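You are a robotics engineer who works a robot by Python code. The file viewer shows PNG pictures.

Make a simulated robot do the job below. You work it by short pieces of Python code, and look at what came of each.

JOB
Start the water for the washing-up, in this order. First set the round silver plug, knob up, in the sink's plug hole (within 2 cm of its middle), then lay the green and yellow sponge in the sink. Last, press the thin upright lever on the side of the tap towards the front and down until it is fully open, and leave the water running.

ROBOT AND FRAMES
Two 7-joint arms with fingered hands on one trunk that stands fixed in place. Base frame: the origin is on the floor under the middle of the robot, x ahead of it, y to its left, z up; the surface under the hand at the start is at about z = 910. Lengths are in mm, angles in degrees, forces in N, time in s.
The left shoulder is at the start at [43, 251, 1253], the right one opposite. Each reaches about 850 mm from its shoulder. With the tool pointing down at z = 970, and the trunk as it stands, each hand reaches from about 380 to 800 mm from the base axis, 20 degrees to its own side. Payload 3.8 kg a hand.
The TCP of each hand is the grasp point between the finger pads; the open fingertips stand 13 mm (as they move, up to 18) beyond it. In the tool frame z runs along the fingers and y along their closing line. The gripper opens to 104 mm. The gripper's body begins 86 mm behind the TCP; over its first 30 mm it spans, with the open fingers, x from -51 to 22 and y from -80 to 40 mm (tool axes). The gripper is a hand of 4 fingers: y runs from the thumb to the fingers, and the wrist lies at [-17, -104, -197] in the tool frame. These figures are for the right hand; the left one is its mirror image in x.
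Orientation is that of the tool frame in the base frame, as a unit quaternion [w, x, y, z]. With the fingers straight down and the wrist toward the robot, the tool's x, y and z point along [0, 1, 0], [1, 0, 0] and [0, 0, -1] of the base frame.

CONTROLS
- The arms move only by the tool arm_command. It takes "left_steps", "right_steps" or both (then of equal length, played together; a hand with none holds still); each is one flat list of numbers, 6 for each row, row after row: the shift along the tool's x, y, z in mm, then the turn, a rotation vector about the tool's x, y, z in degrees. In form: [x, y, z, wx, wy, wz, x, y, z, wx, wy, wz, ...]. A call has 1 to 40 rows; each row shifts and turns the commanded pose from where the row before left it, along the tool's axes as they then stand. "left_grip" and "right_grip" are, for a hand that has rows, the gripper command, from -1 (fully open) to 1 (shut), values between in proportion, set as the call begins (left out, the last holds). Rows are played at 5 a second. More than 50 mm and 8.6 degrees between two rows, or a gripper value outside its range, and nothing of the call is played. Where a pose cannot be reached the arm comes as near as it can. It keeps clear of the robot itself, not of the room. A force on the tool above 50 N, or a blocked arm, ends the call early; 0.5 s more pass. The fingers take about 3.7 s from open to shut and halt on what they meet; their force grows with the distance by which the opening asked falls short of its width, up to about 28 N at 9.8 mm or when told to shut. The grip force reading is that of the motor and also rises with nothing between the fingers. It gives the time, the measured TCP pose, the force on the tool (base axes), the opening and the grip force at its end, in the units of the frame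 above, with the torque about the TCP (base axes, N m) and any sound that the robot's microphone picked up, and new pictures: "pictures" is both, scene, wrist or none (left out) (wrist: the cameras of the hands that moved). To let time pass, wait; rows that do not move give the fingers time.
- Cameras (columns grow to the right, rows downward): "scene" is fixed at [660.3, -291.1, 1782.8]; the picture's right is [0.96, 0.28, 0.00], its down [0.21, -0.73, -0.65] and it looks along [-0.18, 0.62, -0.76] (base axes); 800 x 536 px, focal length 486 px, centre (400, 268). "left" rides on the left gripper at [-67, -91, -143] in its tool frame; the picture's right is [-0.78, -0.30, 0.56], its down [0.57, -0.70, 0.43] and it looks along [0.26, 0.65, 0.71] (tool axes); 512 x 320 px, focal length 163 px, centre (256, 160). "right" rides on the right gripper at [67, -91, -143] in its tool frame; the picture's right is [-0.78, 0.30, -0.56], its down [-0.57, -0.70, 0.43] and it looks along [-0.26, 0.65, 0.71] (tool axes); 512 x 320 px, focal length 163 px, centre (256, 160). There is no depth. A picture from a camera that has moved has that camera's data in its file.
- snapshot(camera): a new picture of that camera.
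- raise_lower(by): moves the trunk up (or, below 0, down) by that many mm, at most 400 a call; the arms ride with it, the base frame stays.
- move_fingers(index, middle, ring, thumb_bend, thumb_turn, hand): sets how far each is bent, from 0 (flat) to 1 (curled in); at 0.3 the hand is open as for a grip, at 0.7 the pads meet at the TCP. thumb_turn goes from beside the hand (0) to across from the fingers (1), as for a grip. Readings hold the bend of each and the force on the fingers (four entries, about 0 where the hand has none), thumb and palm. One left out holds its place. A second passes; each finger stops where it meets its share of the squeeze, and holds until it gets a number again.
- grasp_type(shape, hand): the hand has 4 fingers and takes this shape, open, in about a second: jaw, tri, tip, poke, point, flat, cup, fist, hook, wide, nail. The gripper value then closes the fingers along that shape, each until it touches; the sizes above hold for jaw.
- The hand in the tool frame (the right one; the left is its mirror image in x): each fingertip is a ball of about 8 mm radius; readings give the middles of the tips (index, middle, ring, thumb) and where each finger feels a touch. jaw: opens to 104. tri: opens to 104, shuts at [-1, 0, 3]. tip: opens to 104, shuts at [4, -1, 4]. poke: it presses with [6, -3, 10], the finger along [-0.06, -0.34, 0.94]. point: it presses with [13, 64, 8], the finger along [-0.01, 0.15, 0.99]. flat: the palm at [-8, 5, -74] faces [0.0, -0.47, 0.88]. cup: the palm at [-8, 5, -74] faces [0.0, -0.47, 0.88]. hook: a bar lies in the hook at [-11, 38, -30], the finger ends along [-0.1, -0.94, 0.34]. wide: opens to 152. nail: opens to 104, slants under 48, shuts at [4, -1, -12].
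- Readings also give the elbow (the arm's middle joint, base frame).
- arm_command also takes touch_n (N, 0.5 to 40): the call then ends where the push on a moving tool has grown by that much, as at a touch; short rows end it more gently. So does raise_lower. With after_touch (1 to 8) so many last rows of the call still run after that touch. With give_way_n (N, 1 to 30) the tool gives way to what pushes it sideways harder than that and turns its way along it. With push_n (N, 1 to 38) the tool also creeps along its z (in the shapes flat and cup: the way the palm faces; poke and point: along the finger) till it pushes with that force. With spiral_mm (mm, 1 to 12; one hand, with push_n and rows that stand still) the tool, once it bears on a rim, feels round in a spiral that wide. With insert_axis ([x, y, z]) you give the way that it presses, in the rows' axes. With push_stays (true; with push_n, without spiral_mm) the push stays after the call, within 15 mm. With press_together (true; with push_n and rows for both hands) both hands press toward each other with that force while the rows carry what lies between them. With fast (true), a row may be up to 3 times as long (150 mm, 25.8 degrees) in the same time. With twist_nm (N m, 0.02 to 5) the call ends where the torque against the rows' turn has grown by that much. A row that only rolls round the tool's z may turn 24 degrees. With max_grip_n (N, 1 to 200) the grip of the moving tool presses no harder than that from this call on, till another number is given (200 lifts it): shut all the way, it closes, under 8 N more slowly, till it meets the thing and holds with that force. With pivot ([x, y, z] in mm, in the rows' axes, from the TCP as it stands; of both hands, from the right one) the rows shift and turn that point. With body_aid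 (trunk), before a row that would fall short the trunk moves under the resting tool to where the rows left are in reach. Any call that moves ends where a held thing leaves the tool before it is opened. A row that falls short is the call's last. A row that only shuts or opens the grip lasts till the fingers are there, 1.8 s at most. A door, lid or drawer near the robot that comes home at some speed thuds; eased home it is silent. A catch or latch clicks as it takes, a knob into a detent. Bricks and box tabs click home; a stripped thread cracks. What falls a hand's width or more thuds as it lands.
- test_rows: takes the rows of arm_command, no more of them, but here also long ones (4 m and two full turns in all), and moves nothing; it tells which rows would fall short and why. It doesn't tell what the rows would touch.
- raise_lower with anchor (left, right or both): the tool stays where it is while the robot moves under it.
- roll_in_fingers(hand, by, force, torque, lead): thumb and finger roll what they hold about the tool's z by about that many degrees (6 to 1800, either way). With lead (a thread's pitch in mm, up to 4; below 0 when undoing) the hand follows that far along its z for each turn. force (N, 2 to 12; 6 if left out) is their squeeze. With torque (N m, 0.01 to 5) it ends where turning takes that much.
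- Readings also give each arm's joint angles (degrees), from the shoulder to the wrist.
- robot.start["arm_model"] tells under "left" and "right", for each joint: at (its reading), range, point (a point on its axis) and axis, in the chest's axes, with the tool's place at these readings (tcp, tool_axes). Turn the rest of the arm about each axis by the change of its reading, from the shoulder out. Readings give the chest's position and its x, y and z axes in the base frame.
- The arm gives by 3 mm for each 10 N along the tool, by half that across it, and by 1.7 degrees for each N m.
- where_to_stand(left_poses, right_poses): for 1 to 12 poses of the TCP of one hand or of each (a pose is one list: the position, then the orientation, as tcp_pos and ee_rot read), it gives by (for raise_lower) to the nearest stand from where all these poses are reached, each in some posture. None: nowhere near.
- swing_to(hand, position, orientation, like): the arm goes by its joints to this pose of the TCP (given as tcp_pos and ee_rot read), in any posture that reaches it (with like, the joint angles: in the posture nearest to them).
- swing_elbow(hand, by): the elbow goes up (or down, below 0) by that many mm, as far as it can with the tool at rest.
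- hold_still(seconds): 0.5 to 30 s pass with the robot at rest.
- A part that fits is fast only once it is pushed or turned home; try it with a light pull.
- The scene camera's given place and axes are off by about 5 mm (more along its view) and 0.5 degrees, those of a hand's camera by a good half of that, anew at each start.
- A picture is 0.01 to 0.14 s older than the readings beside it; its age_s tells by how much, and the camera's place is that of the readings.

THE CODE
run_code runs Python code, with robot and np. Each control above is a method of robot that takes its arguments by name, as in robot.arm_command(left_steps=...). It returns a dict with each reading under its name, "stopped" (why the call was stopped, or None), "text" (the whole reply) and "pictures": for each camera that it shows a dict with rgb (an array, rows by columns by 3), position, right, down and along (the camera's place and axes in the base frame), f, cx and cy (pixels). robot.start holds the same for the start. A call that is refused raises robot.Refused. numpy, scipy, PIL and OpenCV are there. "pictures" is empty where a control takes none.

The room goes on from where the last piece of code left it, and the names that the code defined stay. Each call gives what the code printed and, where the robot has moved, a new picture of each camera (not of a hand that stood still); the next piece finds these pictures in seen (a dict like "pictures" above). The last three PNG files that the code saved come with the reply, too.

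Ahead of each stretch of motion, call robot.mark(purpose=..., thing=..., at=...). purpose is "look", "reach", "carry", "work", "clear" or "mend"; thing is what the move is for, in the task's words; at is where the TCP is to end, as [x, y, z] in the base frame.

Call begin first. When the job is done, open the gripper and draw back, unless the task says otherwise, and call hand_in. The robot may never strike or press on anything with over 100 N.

Request:
begin()

```text
The code runs in /workdir/runs/start0.
time_s: 0.0
left_tcp_pos: [396.3, 448.6, 1223.5]
left_ee_rot: [-0.001, 0.707, 0.707, 0.0]
left_ft_force: [0.2, -0.1, 0.7]
left_torque: [0.02, 0.0, -0.01]
left_width: 103.7
left_grip_force: 0.1
left_shape: jaw
left_bend: [0.3, 0.3, 0.3, 0.3, 0.98]
left_finger forces: [0.1, 0.1, 0.0, 0.1, 0.1, 0.0]
left_fingertips: [[-11.9, 59.3, 2.5], [11.0, 60.4, 4.4], [34.6, 59.3, -0.4], [-0.9, -60.1, 1.2]]
left_joint angles: [17.4, 85.9, 23.4, 119.0, 86.8, -92.1, 27.3]
left_elbow: [75.1, 571.0, 1248.0]
right_tcp_pos: [450.7, 77.8, 1170.8]
right_ee_rot: [0.0, 0.707, 0.707, -0.002]
right_ft_force: [0.0, -0.2, 0.1]
right_torque: [0.01, -0.02, 0.0]
right_width: 103.9
right_grip_force: 0.0
right_shape: jaw
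right_bend: [0.3, 0.3, 0.3, 0.3, 0.98]
right_finger forces: [0.1, 0.0, 0.0, 0.0, 0.0, 0.0]
right_fingertips: [[12.6, 59.1, 2.3], [-10.9, 60.6, 3.9], [-35.0, 59.4, 0.0], [0.0, -59.6, 0.9]]
right_joint angles: [113.3, 3.3, -88.7, 99.4, -107.0, 93.0, -84.5]
right_elbow: [346.8, -242.2, 1363.2]
trunk travel left (down, up): [-404.0, 352.0]
chest position: [26.4, 2.2, 1252.6]
chest axes: [[0.998, -0.0003, -0.0629], [0.0002, 1.0, -0.0017], [0.0629, 0.0017, 0.998]]
at 0 s; pictures: scene, right, left
```

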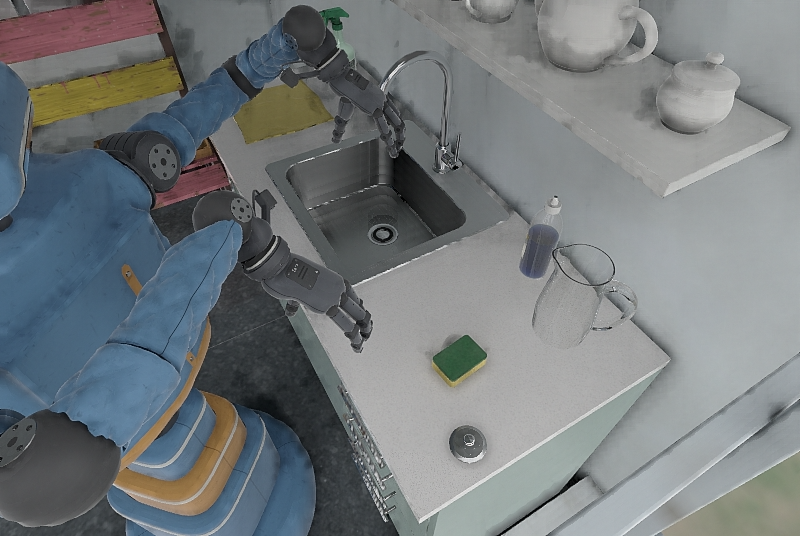

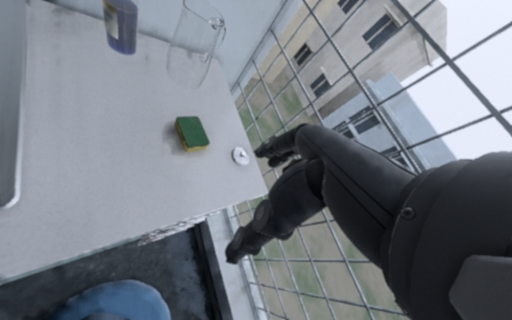

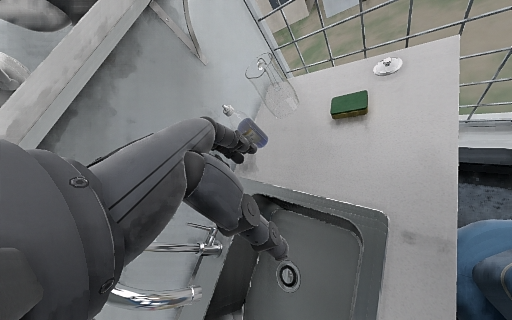

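```python
from PIL import Image
import json
S=robot.start
print(S.keys())
P0=S['pictures']
for k,v in P0.items():
    print(k,{a:(b if a!='rgb' else b.shape) for a,b in v.items()})
print(S['arm_model'])
def crop(p,box,scale,name):
    im=Image.fromarray(np.asarray(p['rgb']).astype('uint8')).crop(box)
    im=im.resize((im.width*scale,im.height*scale),Image.BICUBIC); im.save(name)
crop(P0['scene'],(340,30,520,270),5,'a.png')
crop(P0['scene'],(410,320,520,480),7,'b.png')
crop(P0['left'],(100,190,330,320),5,'c.png')
```

```text
dict_keys(['stopped', 'text', 'time_s', 'left_tcp_pos', 'left_ee_rot', 'left_ft_force', 'left_torque', 'left_width', 'left_grip_force', 'left_shape', 'left_bend', 'left_finger forces', 'left_fingertips', 'left_joint angles', 'left_elbow', 'right_tcp_pos', 'right_ee_rot', 'right_ft_force', 'right_torque', 'right_width', 'right_grip_force', 'right_shape', 'right_bend', 'right_finger forces', 'right_fingertips', 'right_joint angles', 'right_elbow', 'trunk travel left (down, up)', 'chest position', 'chest axes', 'pictures', 'arm_model'])
scene {'position': array([ 660.3, -291.1, 1782.8]), 'right': array([0.9608, 0.2773, 0.    ]), 'down': array([ 0.2107, -0.7302, -0.6499]), 'along': array([-0.1802,  0.6244, -0.76  ]), 'f': 486.5, 'cx': 400.0, 'cy': 268.0, 'age_s': 0.104, 'rgb': (536, 800, 3)}
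right {'position': array([ 360.3,  144.9, 1314.4]), 'right': array([ 0.2987, -0.7746,  0.5575]), 'down': array([-0.7007, -0.5746, -0.4228]), 'along': array([ 0.6478, -0.2644, -0.7145]), 'f': 163.1, 'cx': 256.0, 'cy': 160.0, 'age_s': 0.098, 'rgb': (320, 512, 3)}
left {'position': array([ 305.9,  382. , 1367.7]), 'right': array([-0.2967, -0.7767, -0.5556]), 'down': array([-0.7023,  0.5717, -0.4242]), 'along': array([ 0.6471,  0.2644, -0.7151]), 'f': 163.1, 'cx': 256.0, 'cy': 160.0, 'age_s': 0.107, 'rgb': (320, 512, 3)}
{'left': {'at': [17.42, 85.85, 23.44, 119.01, 86.76, -92.09, 27.27], 'range': [[-66.0, 170.0], [-23.0, 147.0], [-147.0, 147.0], [2.0, 144.0], [-164.0, 164.0], [-115.0, 115.0], [-172.0, 172.0]], 'point': [[16.6, 179.5, 1.0], [16.6, 248.5, 1.1], [18.7, 345.0, -5.4], [45.9, 570.9, -1.1], [119.1, 553.3, 64.2], [250.6, 460.4, 186.8], [286.5, 460.5, 145.1]], 'axis': [[0.0001, -1.0, -0.0017], [0.9533, -0.0004, 0.302], [-0.0217, -0.9975, 0.0672], [0.6556, -0.065, -0.7523], [-0.6496, 0.4595, -0.6058], [-0.3474, -0.8881, -0.3011], [-0.6522, -0.0019, 0.7581]], 'slides': [False, False, False, False, False, False, False], 'tcp': [367.5, 444.1, -2.6], 'tool_axes': [[0.0001, 1.0, 0.0026], [0.9979, -0.0002, 0.0646], [0.0646, 0.0026, -0.9979]]}, 'right': {'at': [113.29, 3.31, -88.72, 99.44, -106.98, 92.99, -84.48], 'range': [[-66.0, 170.0], [-23.0, 147.0], [-147.0, 147.0], [2.0, 144.0], [-164.0, 164.0], [-115.0, 115.0], [-172.0, 172.0]], 'point': [[16.6, -183.8, 0.4], [16.6, -252.8, 0.3], [105.2, -258.5, 38.7], [313.2, -242.1, 129.6], [330.0, -144.3, 139.4], [308.4, 56.9, 135.3], [344.3, 57.0, 93.6]], 'axis': [[0.0001, -1.0, -0.0017], [0.3978, 0.0016, -0.9175], [0.916, -0.0584, 0.397], [-0.3988, -0.0239, 0.9167], [-0.1067, 0.9941, -0.0205], [-0.7547, -0.0944, -0.6493], [0.6521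, 0.0019, -0.7582]], 'slides': [False, False, False, False, False, False, False], 'tcp': [425.3, 74.1, -54.1], 'tool_axes': [[0.0001, 1.0, 0.0026], [0.9979, -0.0003, 0.0645], [0.0645, 0.0025, -0.9979]]}}
at 0 s; pictures: a.png, b.png, c.png
```

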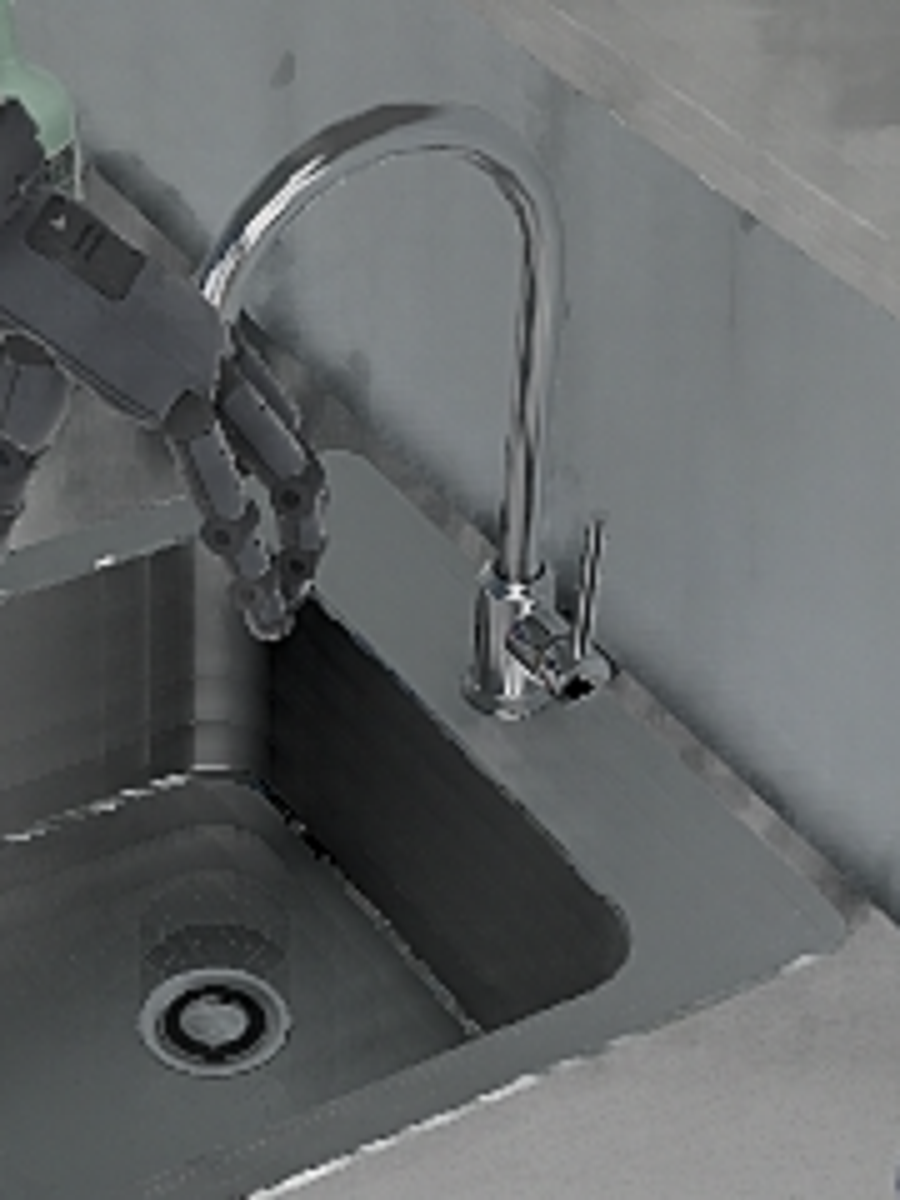

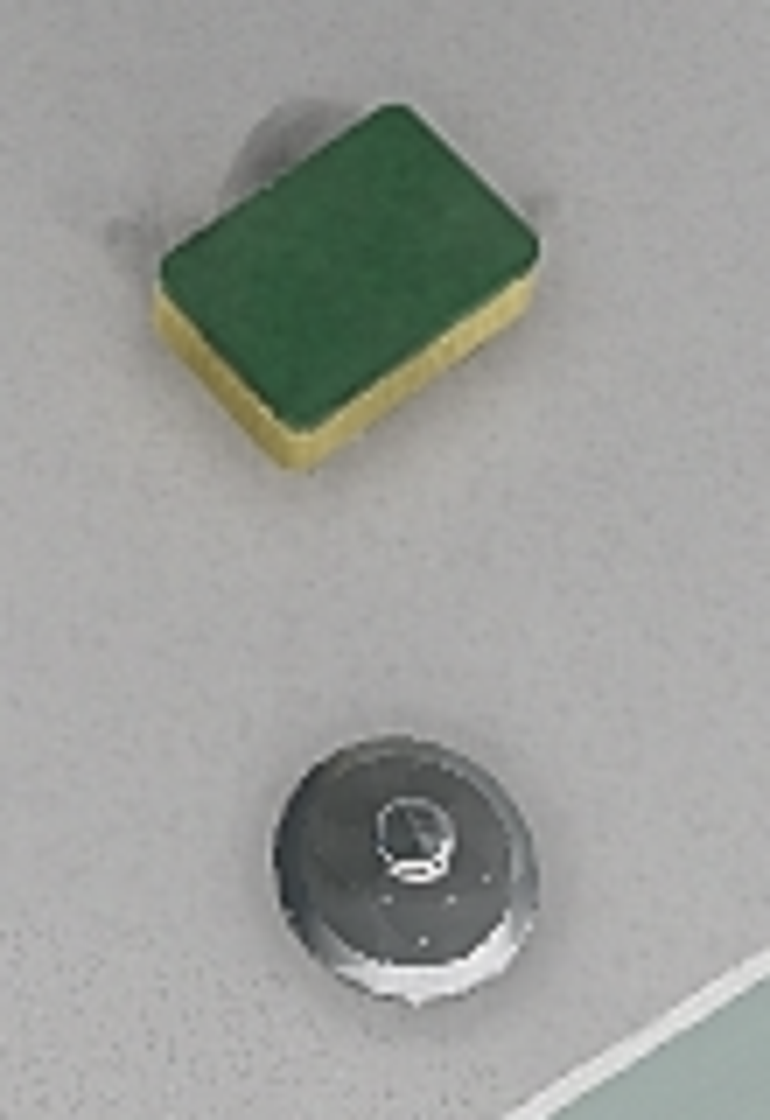

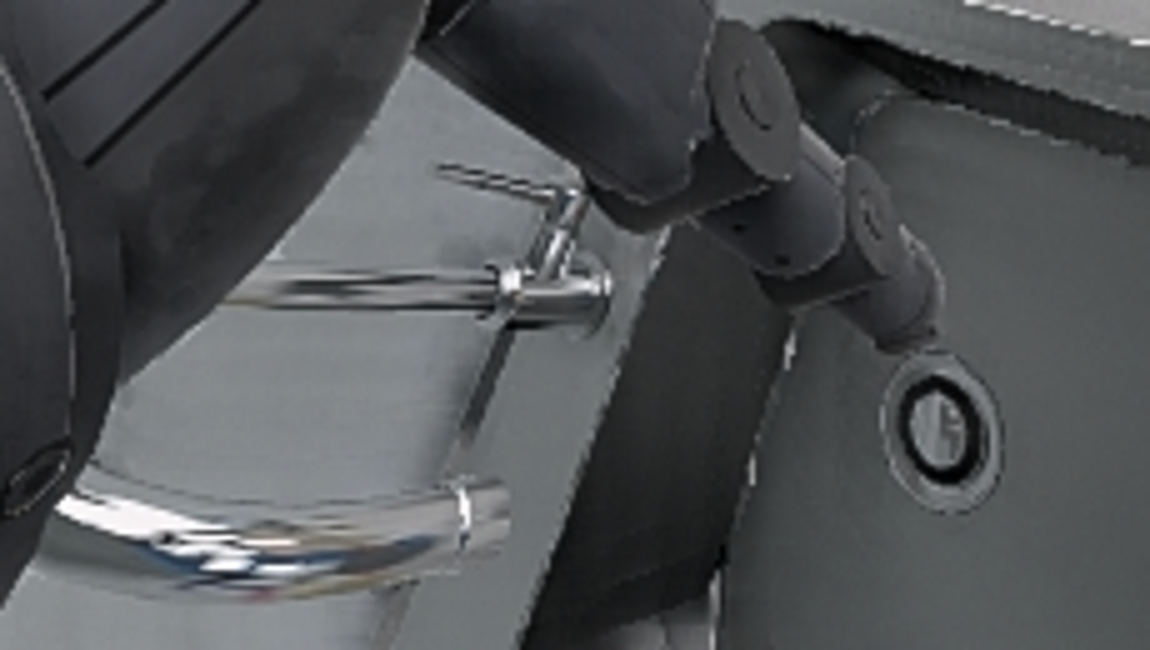

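```python
from scipy.spatial.transform import Rotation as Rot
np.set_printoptions(precision=1,suppress=True)
def ray(p,u,v):
    d=np.array(p['along'])+np.array(p['right'])*(u-p['cx'])/p['f']+np.array(p['down'])*(v-p['cy'])/p['f']
    return np.array(p['position'],float),d/np.linalg.norm(d)
def onz(p,u,v,z):
    o,d=ray(p,u,v); return o+d*(z-o[2])/d[2]
def tri(*obs):
    A=np.zeros((3,3));b=np.zeros(3);rs=[]
    for p,u,v in obs:
        o,d=ray(p,u,v);M=np.eye(3)-np.outer(d,d);A+=M;b+=M@o;rs.append((o,M))
    x=np.linalg.solve(A,b)
    return x,[round(float(np.linalg.norm(M@(x-o))),1) for o,M in rs]
def proj(p,X):
    d=np.array(X,float)-p['position'];z=d@p['along']
    return np.array([p['cx']+p['f']*(d@p['right'])/z,p['cy']+p['f']*(d@p['down'])/z])
sc,L,R=P0['scene'],P0['left'],P0['right']
print('drain',tri((sc,340+215/5,30+1022/5),(L,100+940/5,190+430/5)))
print('lever top',tri((sc,340+598/5,30+522/5),(L,100+438/5,190+171/5)))
print('lever base',tri((sc,340+582/5,30+655/5),(L,100+552/5,190+197/5)))
print('tap body top',tri((sc,340+517/5,30+575/5),(L,100+495/5,190+290/5)))
crop(L,(320,45,420,130),9,'a.png')
crop(R,(160,100,270,180),9,'b.png')
crop(sc,(250,110,540,300),4,'c.png')
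```

```text
drain (array([346.4, 644.6, 784.6]), [7.8, 7.8])
lever top (array([ 517.2,  729.9, 1091.1]), [0.3, 0.3])
lever base (array([ 515.7,  734.6, 1007.9]), [0.3, 0.3])
tap body top (array([ 473.5,  762.6, 1029.8]), [0.1, 0.1])
at 0 s; pictures: a.png, b.png, c.png
```

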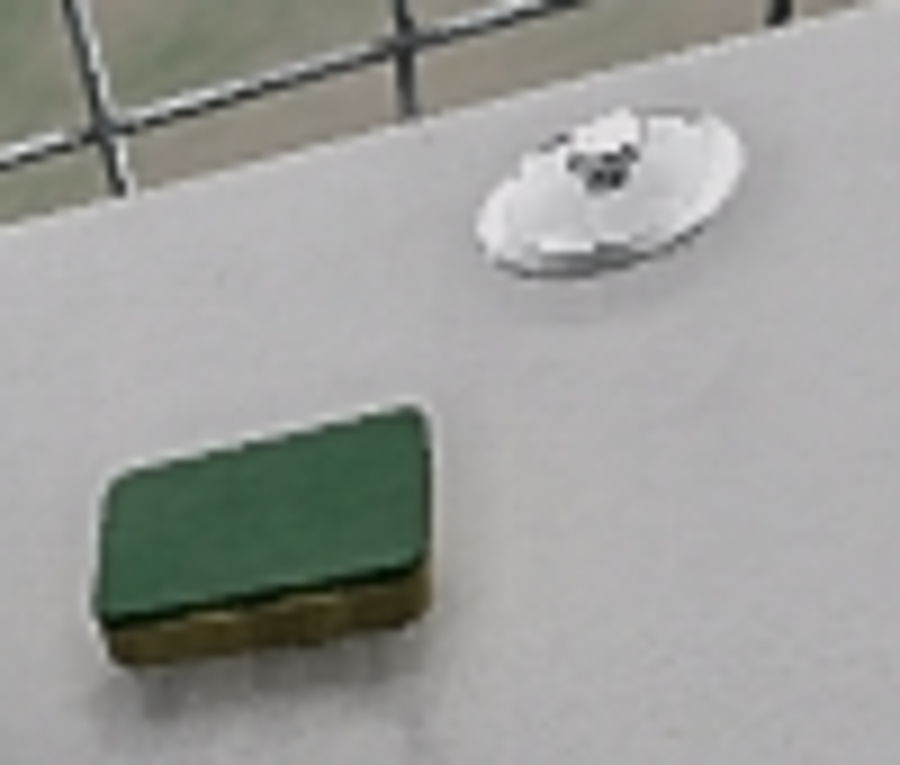

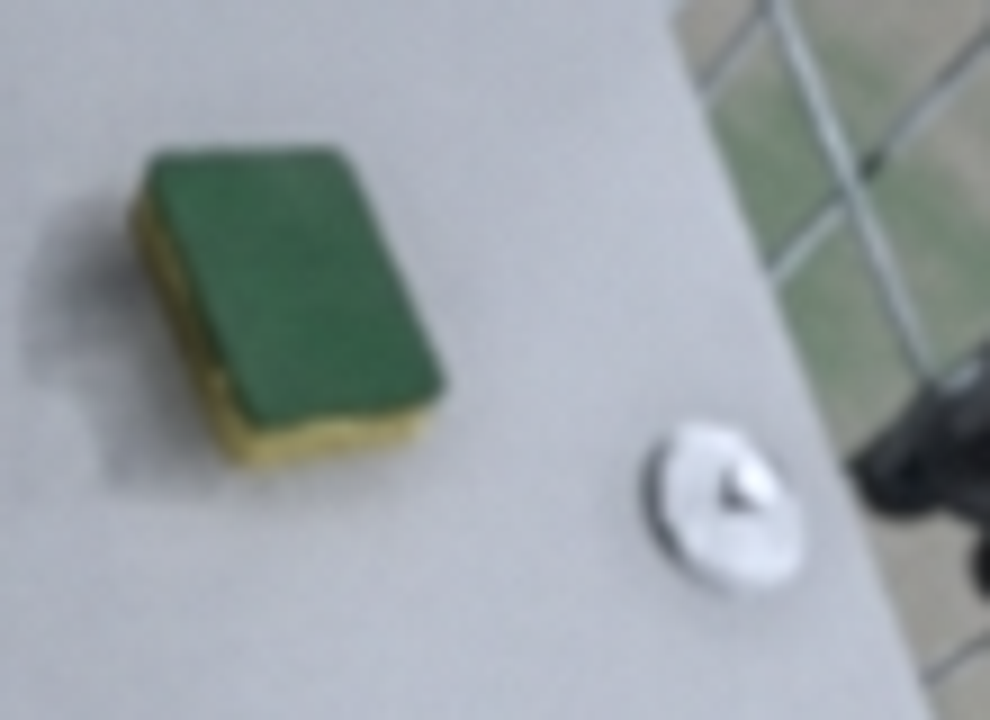

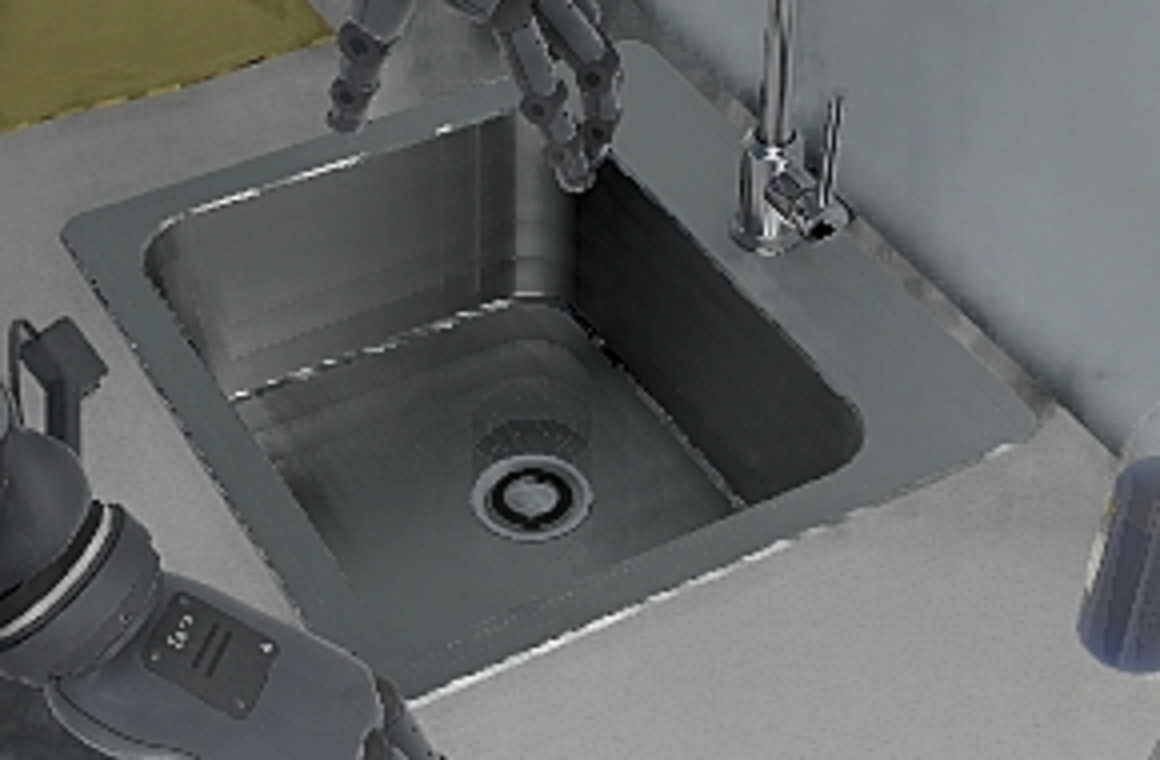

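```python
print('plug disc',tri((sc,410+405/7,320+868/7),(L,320+612/9,45+190/9),(R,160+725/9,100+505/9)))
print('plug knob',tri((sc,410+415/7,320+833/7),(L,320+606/9,45+135/9),(R,160+757/9,100+480/9)))
spS=[(398,97),(548,250),(298,437),(152,272)]
spL=[(95,618),(112,475),(428,402),(430,560)]
spR=[(152,148),(340,142),(452,398),(250,425)]
for a,b,c in zip(spS,spL,spR):
    print('sponge',tri((sc,410+a[0]/7,320+a[1]/7),(L,320+b[0]/9,45+b[1]/9),(R,160+c[0]/9,100+c[1]/9)), onz(sc,410+a[0]/7,320+a[1]/7,940))
for n,(u,v) in dict(frontR=(420,520),backR=(670,359),frontL=(213,125),front2=(300,305),backmid=(515,211)).items(): print(n,onz(sc,u,v,910))
print('front corner',tri((sc,420,520),(L,461,35),(R,267,193)))
for n,(u,v) in dict(outFL=(58,228),outBL=(640,35),outBR=(1045,430),outFRish=(410,705),inFL=(135,235),inBL=(560,100),inBR=(885,450),inFR=(400,650)).items(): print(n,onz(sc,250+u/4,110+v/4,912))
print('tap base',onz(sc,250+765/4,110+232/4,912), onz(L,100+580/5,190+292/5,912))
print('plug dia',np.linalg.norm(onz(sc,410+272/7,320+868/7,918)-onz(sc,410+540/7,320+868/7,918)),'knob',np.linalg.norm(onz(sc,410+376/7,320+835/7,935)-onz(sc,410+454/7,320+835/7,935)))
crop(L,(180,150,470,320),4,'a.png')
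crop(R,(0,0,280,290),4,'b.png')
```

```text
plug disc (array([687.4,  53. , 928.9]), [2.1, 3.9, 2.7])
plug knob (array([687.7,  53.4, 950.1]), [2.1, 4.9, 3.1])
sponge (array([643.8, 256.9, 958.7]), [2.6, 5.2, 3.9]) [640.8 269.1 940. ]
sponge (array([691.7, 221.2, 956.9]), [1.4, 4.5, 3.2]) [691.2 230.7 940. ]
sponge (array([638. , 148.9, 954.3]), [2.7, 5.4, 2.9]) [635.5 154.5 940. ]
sponge (array([589.2, 186.2, 955.6]), [3.1, 4.8, 1.9]) [585.5 192.9 940. ]
frontR [635.2 -86.1 910. ]
backR [1048.8  344.2  910. ]
frontL [-277.7  832.5  910. ]
front2 [270.3 260.8 910. ]
backmid [688.7 698.7 910. ]
front corner (array([636.3, -85.9, 919.1]), [2.4, 4.7, 5.6])
outFL [-24.5 682.3 912. ]
outBL [ 310.7 1035.6  912. ]
outBR [682.5 669.1 912. ]
outFRish [364.9 341.6 912. ]
inFL [ 31.9 690.3 912. ]
inBL [275.2 932.6 912. ]
inBR [586.6 622.2 912. ]
inFR [345.4 378.6 912. ]
tap base [462.8 818.2 912. ] [497.  812.9 912. ]
plug dia 68.39182467699436 knob 19.638076078550377
at 0 s; pictures: a.png, b.png
```

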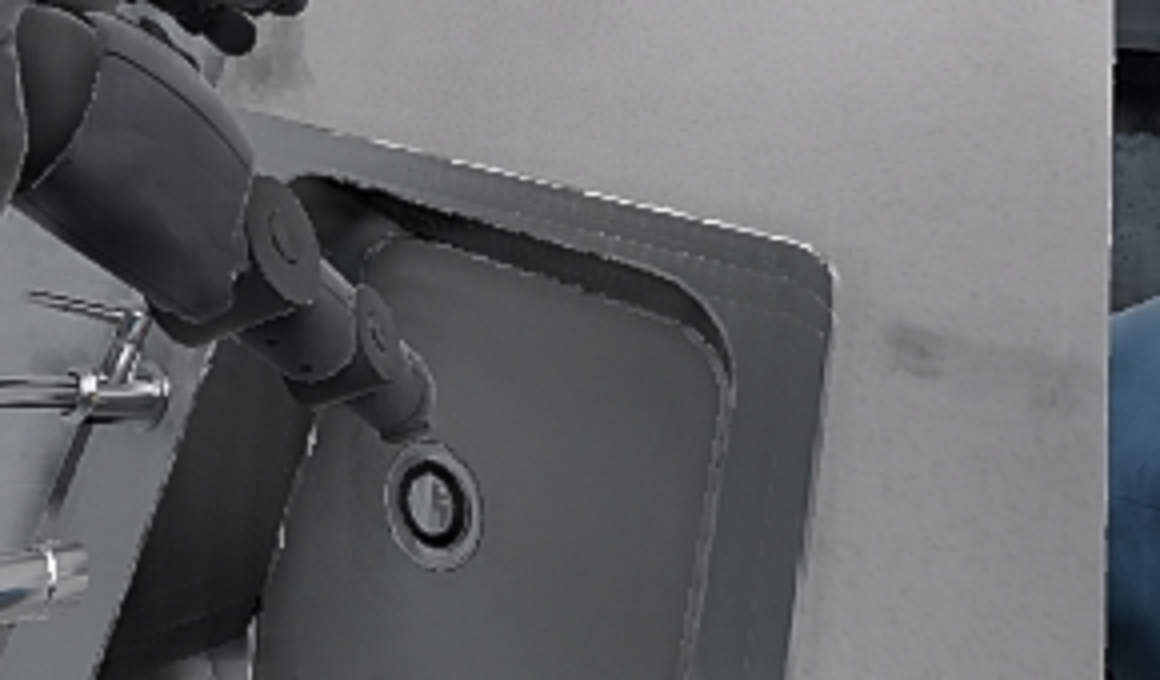

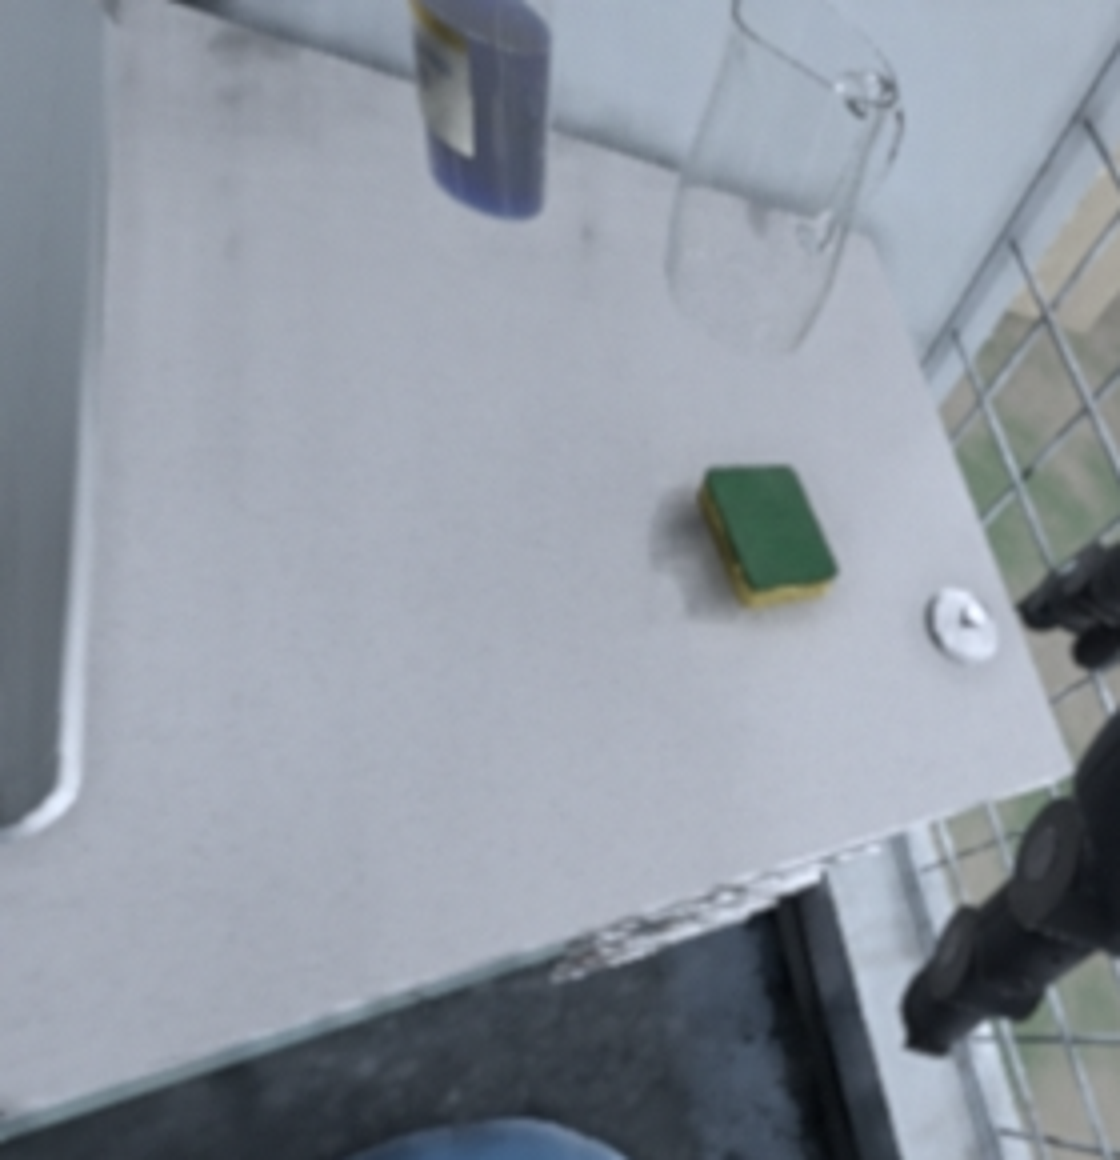

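```python
from PIL import ImageDraw
def Rq(q): return Rot.from_quat([q[1],q[2],q[3],q[0]]).as_matrix()
def qR(M):
    q=Rot.from_matrix(M).as_quat(); return [q[3],q[0],q[1],q[2]]
def tips(s,h): return np.array(s[h+'_tcp_pos'])+np.array(s[h+'_fingertips'])@Rq(s[h+'_ee_rot']).T
def view(p,box,scale,name=None,pts=(),r=3,lines=(),gain=1.0):
    a=np.clip(np.asarray(p['rgb']).astype(float)*gain,0,255).astype('uint8')
    im=Image.fromarray(a).crop(box)
    im=im.resize((int(im.width*scale),int(im.height*scale)),Image.BICUBIC);d=ImageDraw.Draw(im)
    for X in pts:
        u,v=(proj(p,X)-box[:2])*scale; d.ellipse([u-r,v-r,u+r,v+r],outline=(255,0,0))
    for ln in lines:
        d.line([tuple((proj(p,X)-box[:2])*scale) for X in ln],fill=(0,255,255))
    if name: im.save(name)
    return im
def sheet(ims,name,cols=2):
    w=max(i.width for i in ims);h=max(i.height for i in ims);rows=(len(ims)+cols-1)//cols
    o=Image.new('RGB',(w*cols,h*rows))
    for k,i in enumerate(ims): o.paste(i,((k%cols)*w,(k//cols)*h))
    o.save(name)
T=np.vstack([tips(S,'left'),tips(S,'right')])
sheet([view(sc,(320,100,420,170),7,pts=T,gain=1.5),view(sc,(280,290,380,360),7,pts=T,gain=1.5),view(sc,(380,466,480,536),7),view(sc,(620,325,720,395),7)],'a.png')
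sheet([view(L,(200,110,300,180),7,pts=T[:4],gain=1.5),view(L,(230,215,330,285),7,pts=T[:4],gain=1.5),view(R,(230,120,330,190),7,pts=T[4:],gain=1.5),view(R,(200,210,300,280),7,pts=T[4:],gain=1.5)],'b.png')
sheet([view(L,(412,10,512,80),7),view(L,(210,50,310,120),7),view(R,(170,20,270,90),7),view(sc,(490,185,590,255),7)],'c.png')
```

```text
at 0 s; pictures: a.png, b.png, c.png
```

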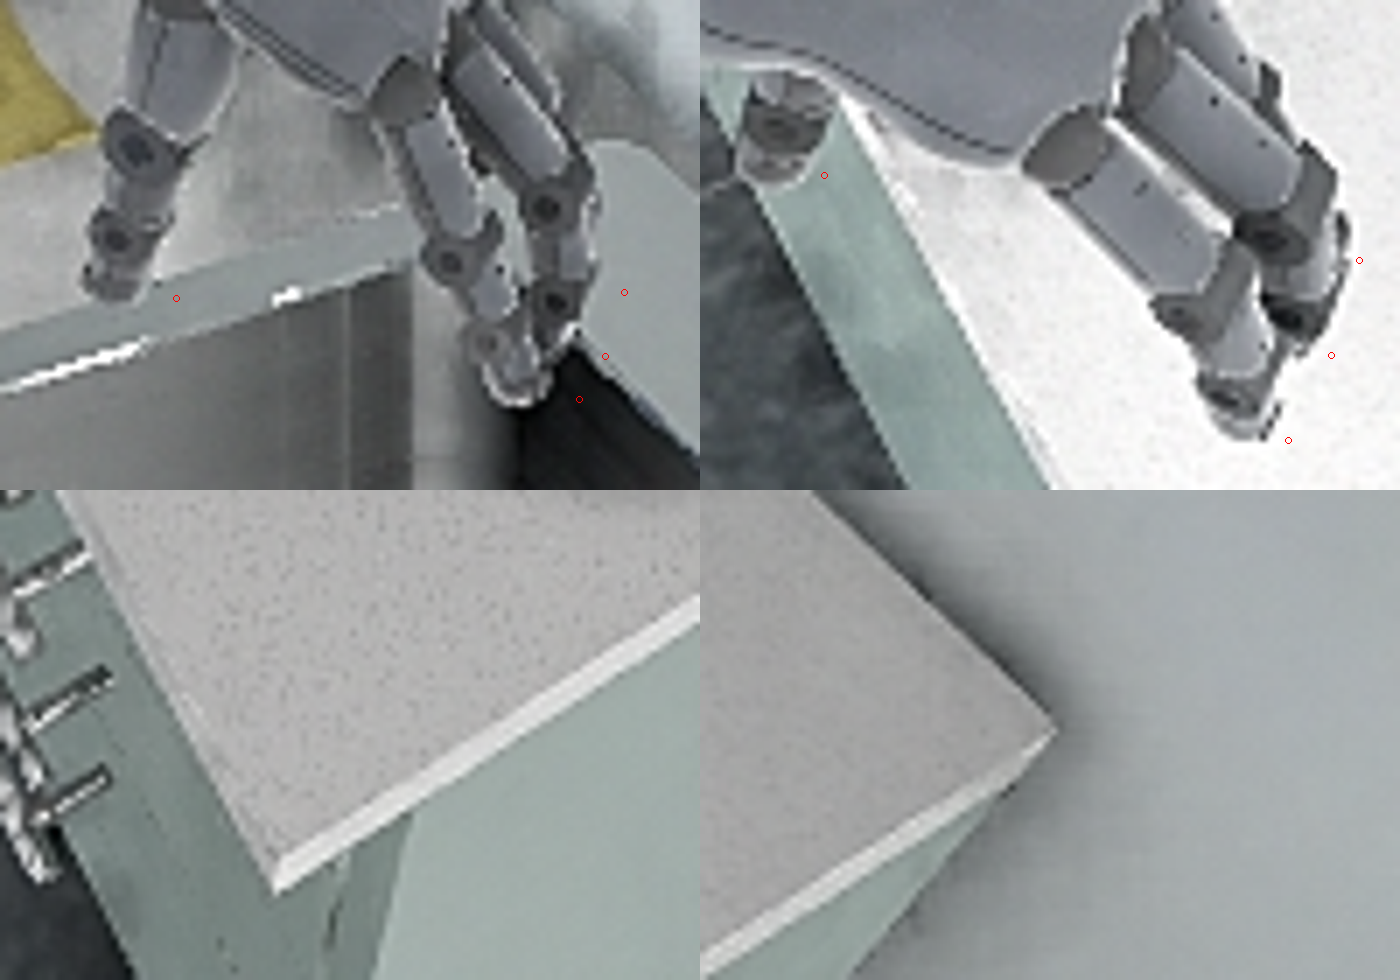

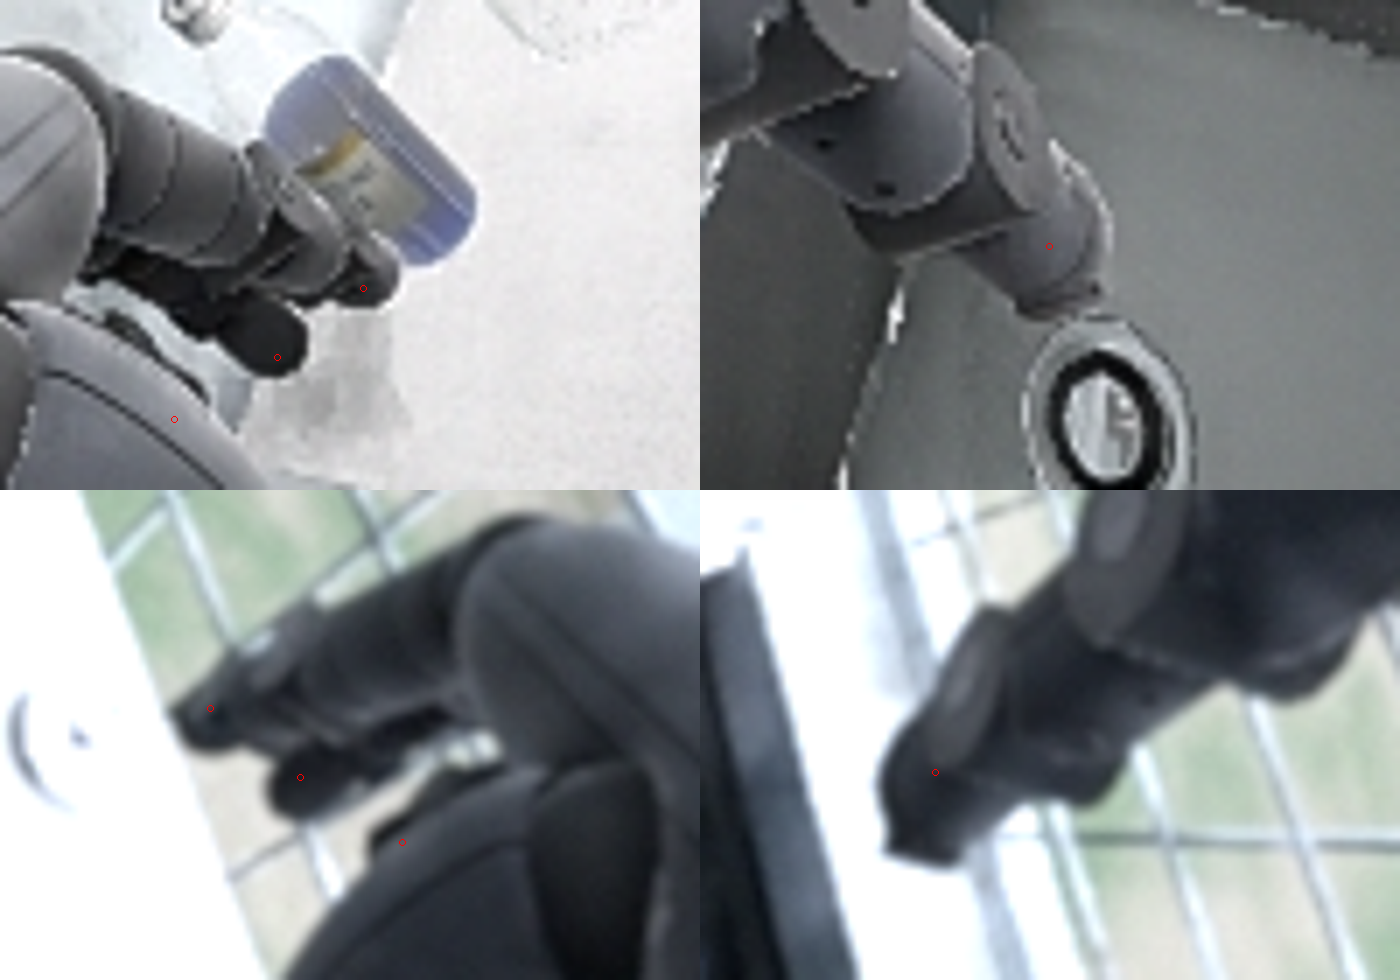

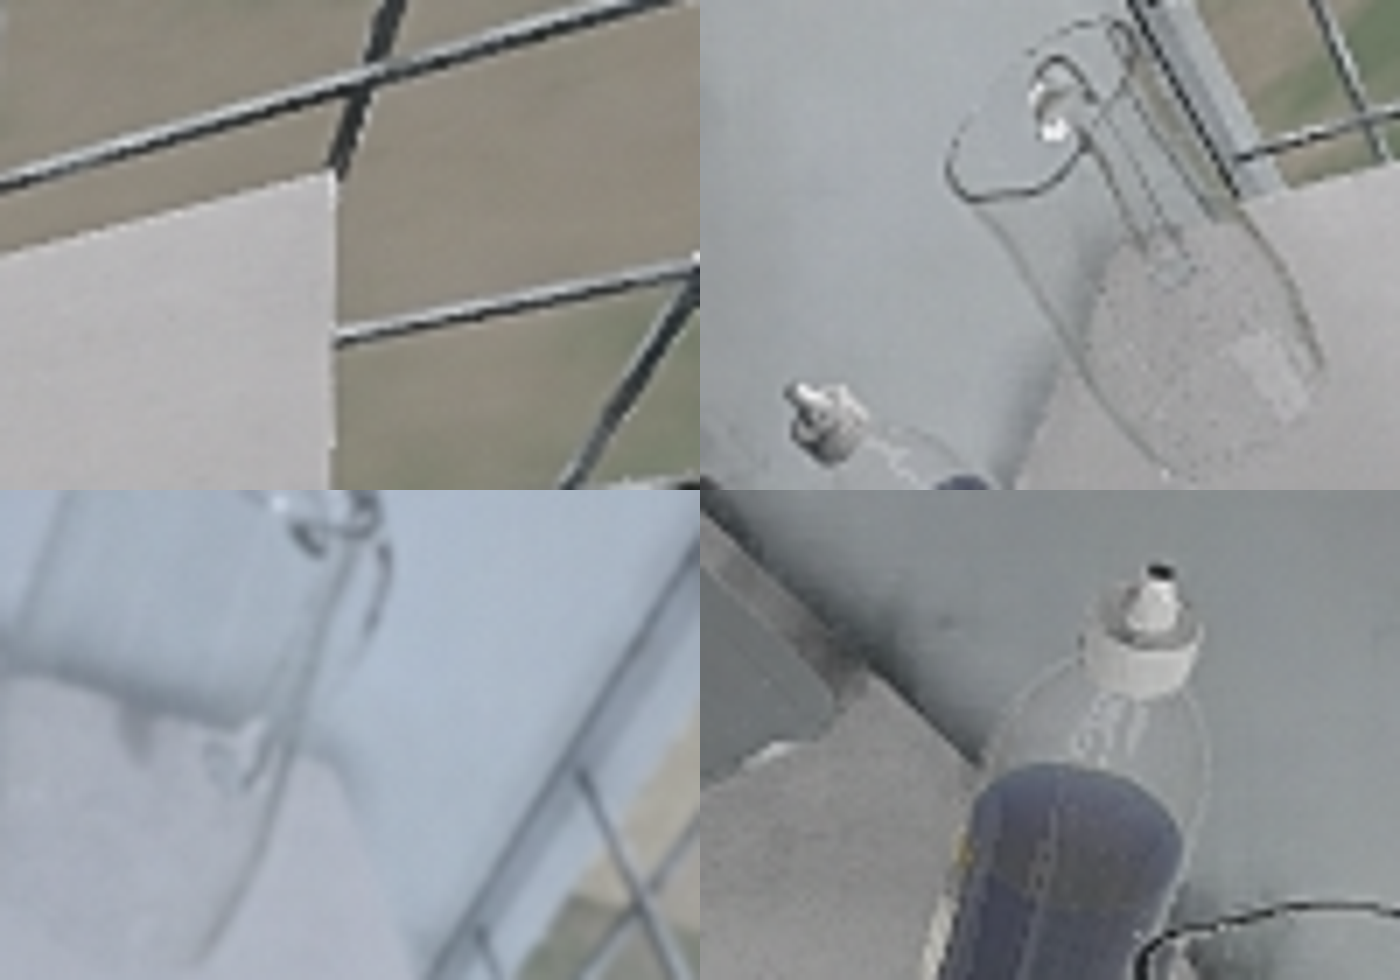

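```python
from scipy.optimize import least_squares
def corr(p,c):
    M=np.array([p['right'],p['down'],p['along']]).T
    M2=M@Rot.from_rotvec(np.radians(c[3:6])).as_matrix()
    q=dict(p);q['position']=np.array(p['position'])+M@c[:3];q['right'],q['down'],q['along']=M2.T
    return q
pics={'s0':('scene',sc),'l0':('left',L),'r0':('right',R)}
known=[('s0',T[3],(336.2,139.4),1.2),('s0',T[0],(394.3,154),1.2),('s0',T[7],(290.7,312.6),1.5),('s0',T[6],(357,349),1.5),
       ('l0',T[1],(200+275/7,110+345/7),1.5),('l0',T[0],(200+365/7,110+278/7),1.5),('r0',T[5],(230+303/7,120+(785-490)/7),1.5),('r0',T[4],(230+212/7,120+(715-490)/7),1.5)]
obs={
 'cornerF':[('s0',380+277/7,466+(865-490)/7,.7),('l0',412+335/7,10+169/7,.5),('r0',267.5,193.3,.7)],
 'cornerB':[('s0',620+(1053-700)/7,325+(722-490)/7,.7),('r0',170+333/7,20+(765-490)/7,.8)],
 'plug':[('s0',410+405/7,320+868/7,.7),('l0',320+612/9,45+190/9,.7),('r0',160+725/9,100+505/9,.7)],
 'knob':[('s0',410+415/7,320+833/7,.7),('l0',320+606/9,45+135/9,.7),('r0',160+757/9,100+480/9,.7)],
 'drain':[('s0',340+215/5,30+1022/5,.5),('l0',100+942/5,190+432/5,.5)],
 'levtop':[('s0',340+598/5,30+522/5,.6),('l0',100+438/5,190+171/5,.6)],
 'levbase':[('s0',340+582/5,30+655/5,.8),('l0',100+552/5,190+197/5,.8)],
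 'bodytop':[('s0',340+517/5,30+575/5,1),('l0',100+495/5,190+290/5,1)],
 'soaptop':[('s0',490+461/7,185+81/7,.6),('l0',210+92/7,50+391/7,.6)],
}
for i,(a,b,c) in enumerate(zip(spS,spL,spR)):
    obs['sp%d'%i]=[('s0',410+a[0]/7,320+a[1]/7,1),('l0',320+b[0]/9,45+b[1]/9,.8),('r0',160+c[0]/9,100+c[1]/9,.8)]
def bundle(extra=None,verbose=True):
    names=list(obs);cams=['scene','left','right']
    x0=np.concatenate([np.zeros(18)]+[tri(*[(pics[o[0]][1],o[1],o[2]) for o in obs[n]])[0] for n in names])
    def f(x):
        C={c:x[6*i:6*i+6] for i,c in enumerate(cams)};X={n:x[18+3*i:21+3*i] for i,n in enumerate(names)}
        Q={k:corr(p,C[c]) for k,(c,p) in pics.items()}
        r=[C['scene']/[5,5,8,.5,.5,.5],C['left']/[3,3,3,.3,.3,.3],C['right']/[3,3,3,.3,.3,.3]]
        for k,Xk,uv,s in known: r.append((proj(Q[k],Xk)-uv)/s)
        for n in names:
            for k,u,v,s in obs[n]: r.append((proj(Q[k],X[n])-[u,v])/s)
        r.append([(X['cornerF'][2]-X['cornerB'][2])/1,(X['cornerF'][2]-910)/6])
        r.append([(X['sp%d'%i][2]-X['sp0'][2])/1 for i in (1,2,3)])
        if extra: r.append(extra(X))
        return np.concatenate(r)
    s=least_squares(f,x0);x=s.x
    sd=np.sqrt(np.diag(np.linalg.inv(s.jac.T@s.jac)))
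    C={c:x[6*i:6*i+6] for i,c in enumerate(cams)};X={n:x[18+3*i:21+3*i] for i,n in enumerate(names)}
    if verbose:
        print('cost',s.cost,len(s.fun));print({k:np.round(v,2).tolist() for k,v in C.items()})
        for i,n in enumerate(names): print(n,X[n],sd[18+3*i:21+3*i],[ (proj(corr(pics[k][1],C[pics[k][0]]),X[n])-[u,v]).round(1).tolist() for k,u,v,_ in obs[n]])
    return C,X
C,X=bundle()
sc2,L2,R2=corr(sc,C['scene']),corr(L,C['left']),corr(R,C['right'])
for n,(u,v) in dict(outFL=(58,228),outBL=(640,35),outBR=(1045,430),outFRish=(410,705),inFL=(135,235),inBL=(560,100),inBR=(885,450),inFR=(400,650)).items(): print(n,onz(sc2,250+u/4,110+v/4,916))
print('tap base',tri((sc2,250+765/4,110+232/4),(L2,100+580/5,190+292/5)))
```

```text
cost 7.544928846715904 105
{'scene': [2.76, 3.39, -0.08, -0.18, 0.68, 0.54], 'left': [0.61, 1.56, 2.36, -0.32, -0.12, 0.21], 'right': [-0.2, -1.11, -0.51, 0.14, 0.2, -0.03]}
cornerF [644.  -89.9 911.5] [2.3 2.2 3. ] [[-0.0, -0.1], [0.0, 0.3], [0.8, -0.0]]
cornerB [1064.1  334.5  911.5] [4.7 3.5 3.1] [[-0.0, -0.0], [0.1, 0.0]]
plug [697.8  50.9 916.5] [2.4 1.9 3.1] [[-0.1, 0.0], [-0.3, -0.1], [0.1, 0.2]]
knob [698.1  51.6 938.1] [2.3 1.9 2.9] [[0.1, 0.0], [0.2, -0.1], [-0.3, -0.2]]
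drain [351.2 673.3 741.6] [2.5 5.3 7.7] [[0.1, -0.0], [0.1, 0.0]]
levtop [ 534.1  763.2 1063.9] [2.4 5.1 3.9] [[0.1, -0.3], [0.3, 0.0]]
levbase [532.5 769.5 975.1] [2.8 6.4 5.7] [[-0.1, 0.2], [-0.3, -0.0]]
bodytop [488.5 804.3 994.5] [2.9 8.2 6.8] [[0.0, -0.0], [0.0, 0.0]]
soaptop [ 771.5  499.8 1134.6] [2.5 2.5 2.4] [[-0.0, 0.1], [-0.1, -0.0]]
sp0 [656.6 259.9 942.4] [2.3 1.9 2.5] [[0.4, 0.9], [0.2, -0.1], [-0.7, -0.1]]
sp1 [704.8 223.  942.4] [2.5 2.  2.6] [[-0.2, 0.0], [-0.2, 0.3], [0.3, 0.1]]
sp2 [648.3 149.  942.2] [2.3 1.8 2.6] [[-0.1, -0.3], [0.2, -0.0], [0.3, -0.3]]
sp3 [598.9 187.4 942.3] [2.1 1.7 2.6] [[-0.3, -0.2], [-0.1, 0.1], [0.3, -0.1]]
outFL [  4.8 676.7 916. ]
outBL [ 340.8 1021.3  916. ]
outBR [702.9 656.  916. ]
outFRish [383.6 336.  916. ]
inFL [ 60.4 683.9 916. ]
inBL [304.2 920.2 916. ]
inBR [607.2 610.7 916. ]
inFR [364.9 372.8 916. ]
tap base (array([489.1, 804. , 920.5]), [2.7, 2.7])
at 0 s; pictures: none, as the robot has not moved
```

```python
ang=np.radians(45.2);B=np.array([np.cos(ang),np.sin(ang),0]);Lf=np.array([-np.sin(ang),np.cos(ang),0]);Z=np.array([0,0,1.])
def W(b,l,z): return b*B+l*Lf+z*Z
def K(X): X=np.array(X);return np.array([X@B,X@Lf,X[2]])
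def onplane(p,u,v,n,c):
    o,d=ray(p,u,v);return o+d*(c-o@n)/(d@n)
for n in X: print(n,K(X[n]))
print('spout end',K(onplane(L2,201,293.4,Lf,218)))
for uv in [(382,88),(400,64),(425,55),(445,70),(446,110)]: print('arc',K(onplane(sc2,*uv,Lf,218)))
print('shelf wall corner',K(onplane(sc2,790,127,B,987)))
zs=onplane(sc2,790,127,B,987)[2]
print('shelf front',K(onz(sc2,667,183,zs)),K(onz(sc2,410,0,zs)))
print('jug',K(onz(sc2,560,325,911)), onz(sc2,560,325,911))
def Rdown(yaw,pitch=0,roll=0):
    R0=np.array([[0,1,0],[1,0,0],[0,0,-1.]]).T
    return Rot.from_euler('z',yaw,degrees=True).as_matrix()@R0@Rot.from_euler('XY',[-pitch,roll],degrees=True).as_matrix()
def pose7(p,M): return [float(a) for a in p]+[float(a) for a in qR(M)]
print(robot.where_to_stand(left_poses=[pose7([698,51,933],Rdown(-17)),pose7([698,51,1000],Rdown(-17)),pose7([351,673,765],Rdown(45)),pose7([652,205,925],Rdown(-37))])['text'])
view(sc2,(370,0,800,220),3,'a.png')
view(L2,(0,0,256,320),4,'b.png')
```

```text
cornerF [ 390.  -520.3  911.5]
cornerB [ 987.1 -519.4  911.5]
plug [ 527.8 -459.3  916.5]
knob [ 528.6 -459.   938.1]
drain [725.2 225.2 741.6]
levtop [ 917.9  158.8 1063.9]
levbase [921.2 164.4 975.1]
bodytop [914.9 220.1 994.5]
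soaptop [ 898.3 -195.2 1134.6]
sp0 [ 647.1 -282.8  942.4]
sp1 [ 654.8 -343.   942.4]
sp2 [ 562.6 -355.1  942.2]
sp3 [ 555.  -292.9  942.3]
spout end [ 721.3  218.  1119.1]
arc [ 731.2  218.  1212.2]
arc [ 777.6  218.  1256.1]
arc [ 842.   218.  1260.8]
arc [ 899.8  218.  1210.9]
arc [ 912.4  218.  1102. ]
shelf wall corner [ 987.  -451.2 1412.4]
shelf front [ 753.  -448.9 1412.4] [ 761.2  153.1 1412.4]
jug [ 847.8 -346.6  911. ] [843.3 357.3 911. ]
by: -300.0
at 0 s; pictures: scene, a.png, b.png
```

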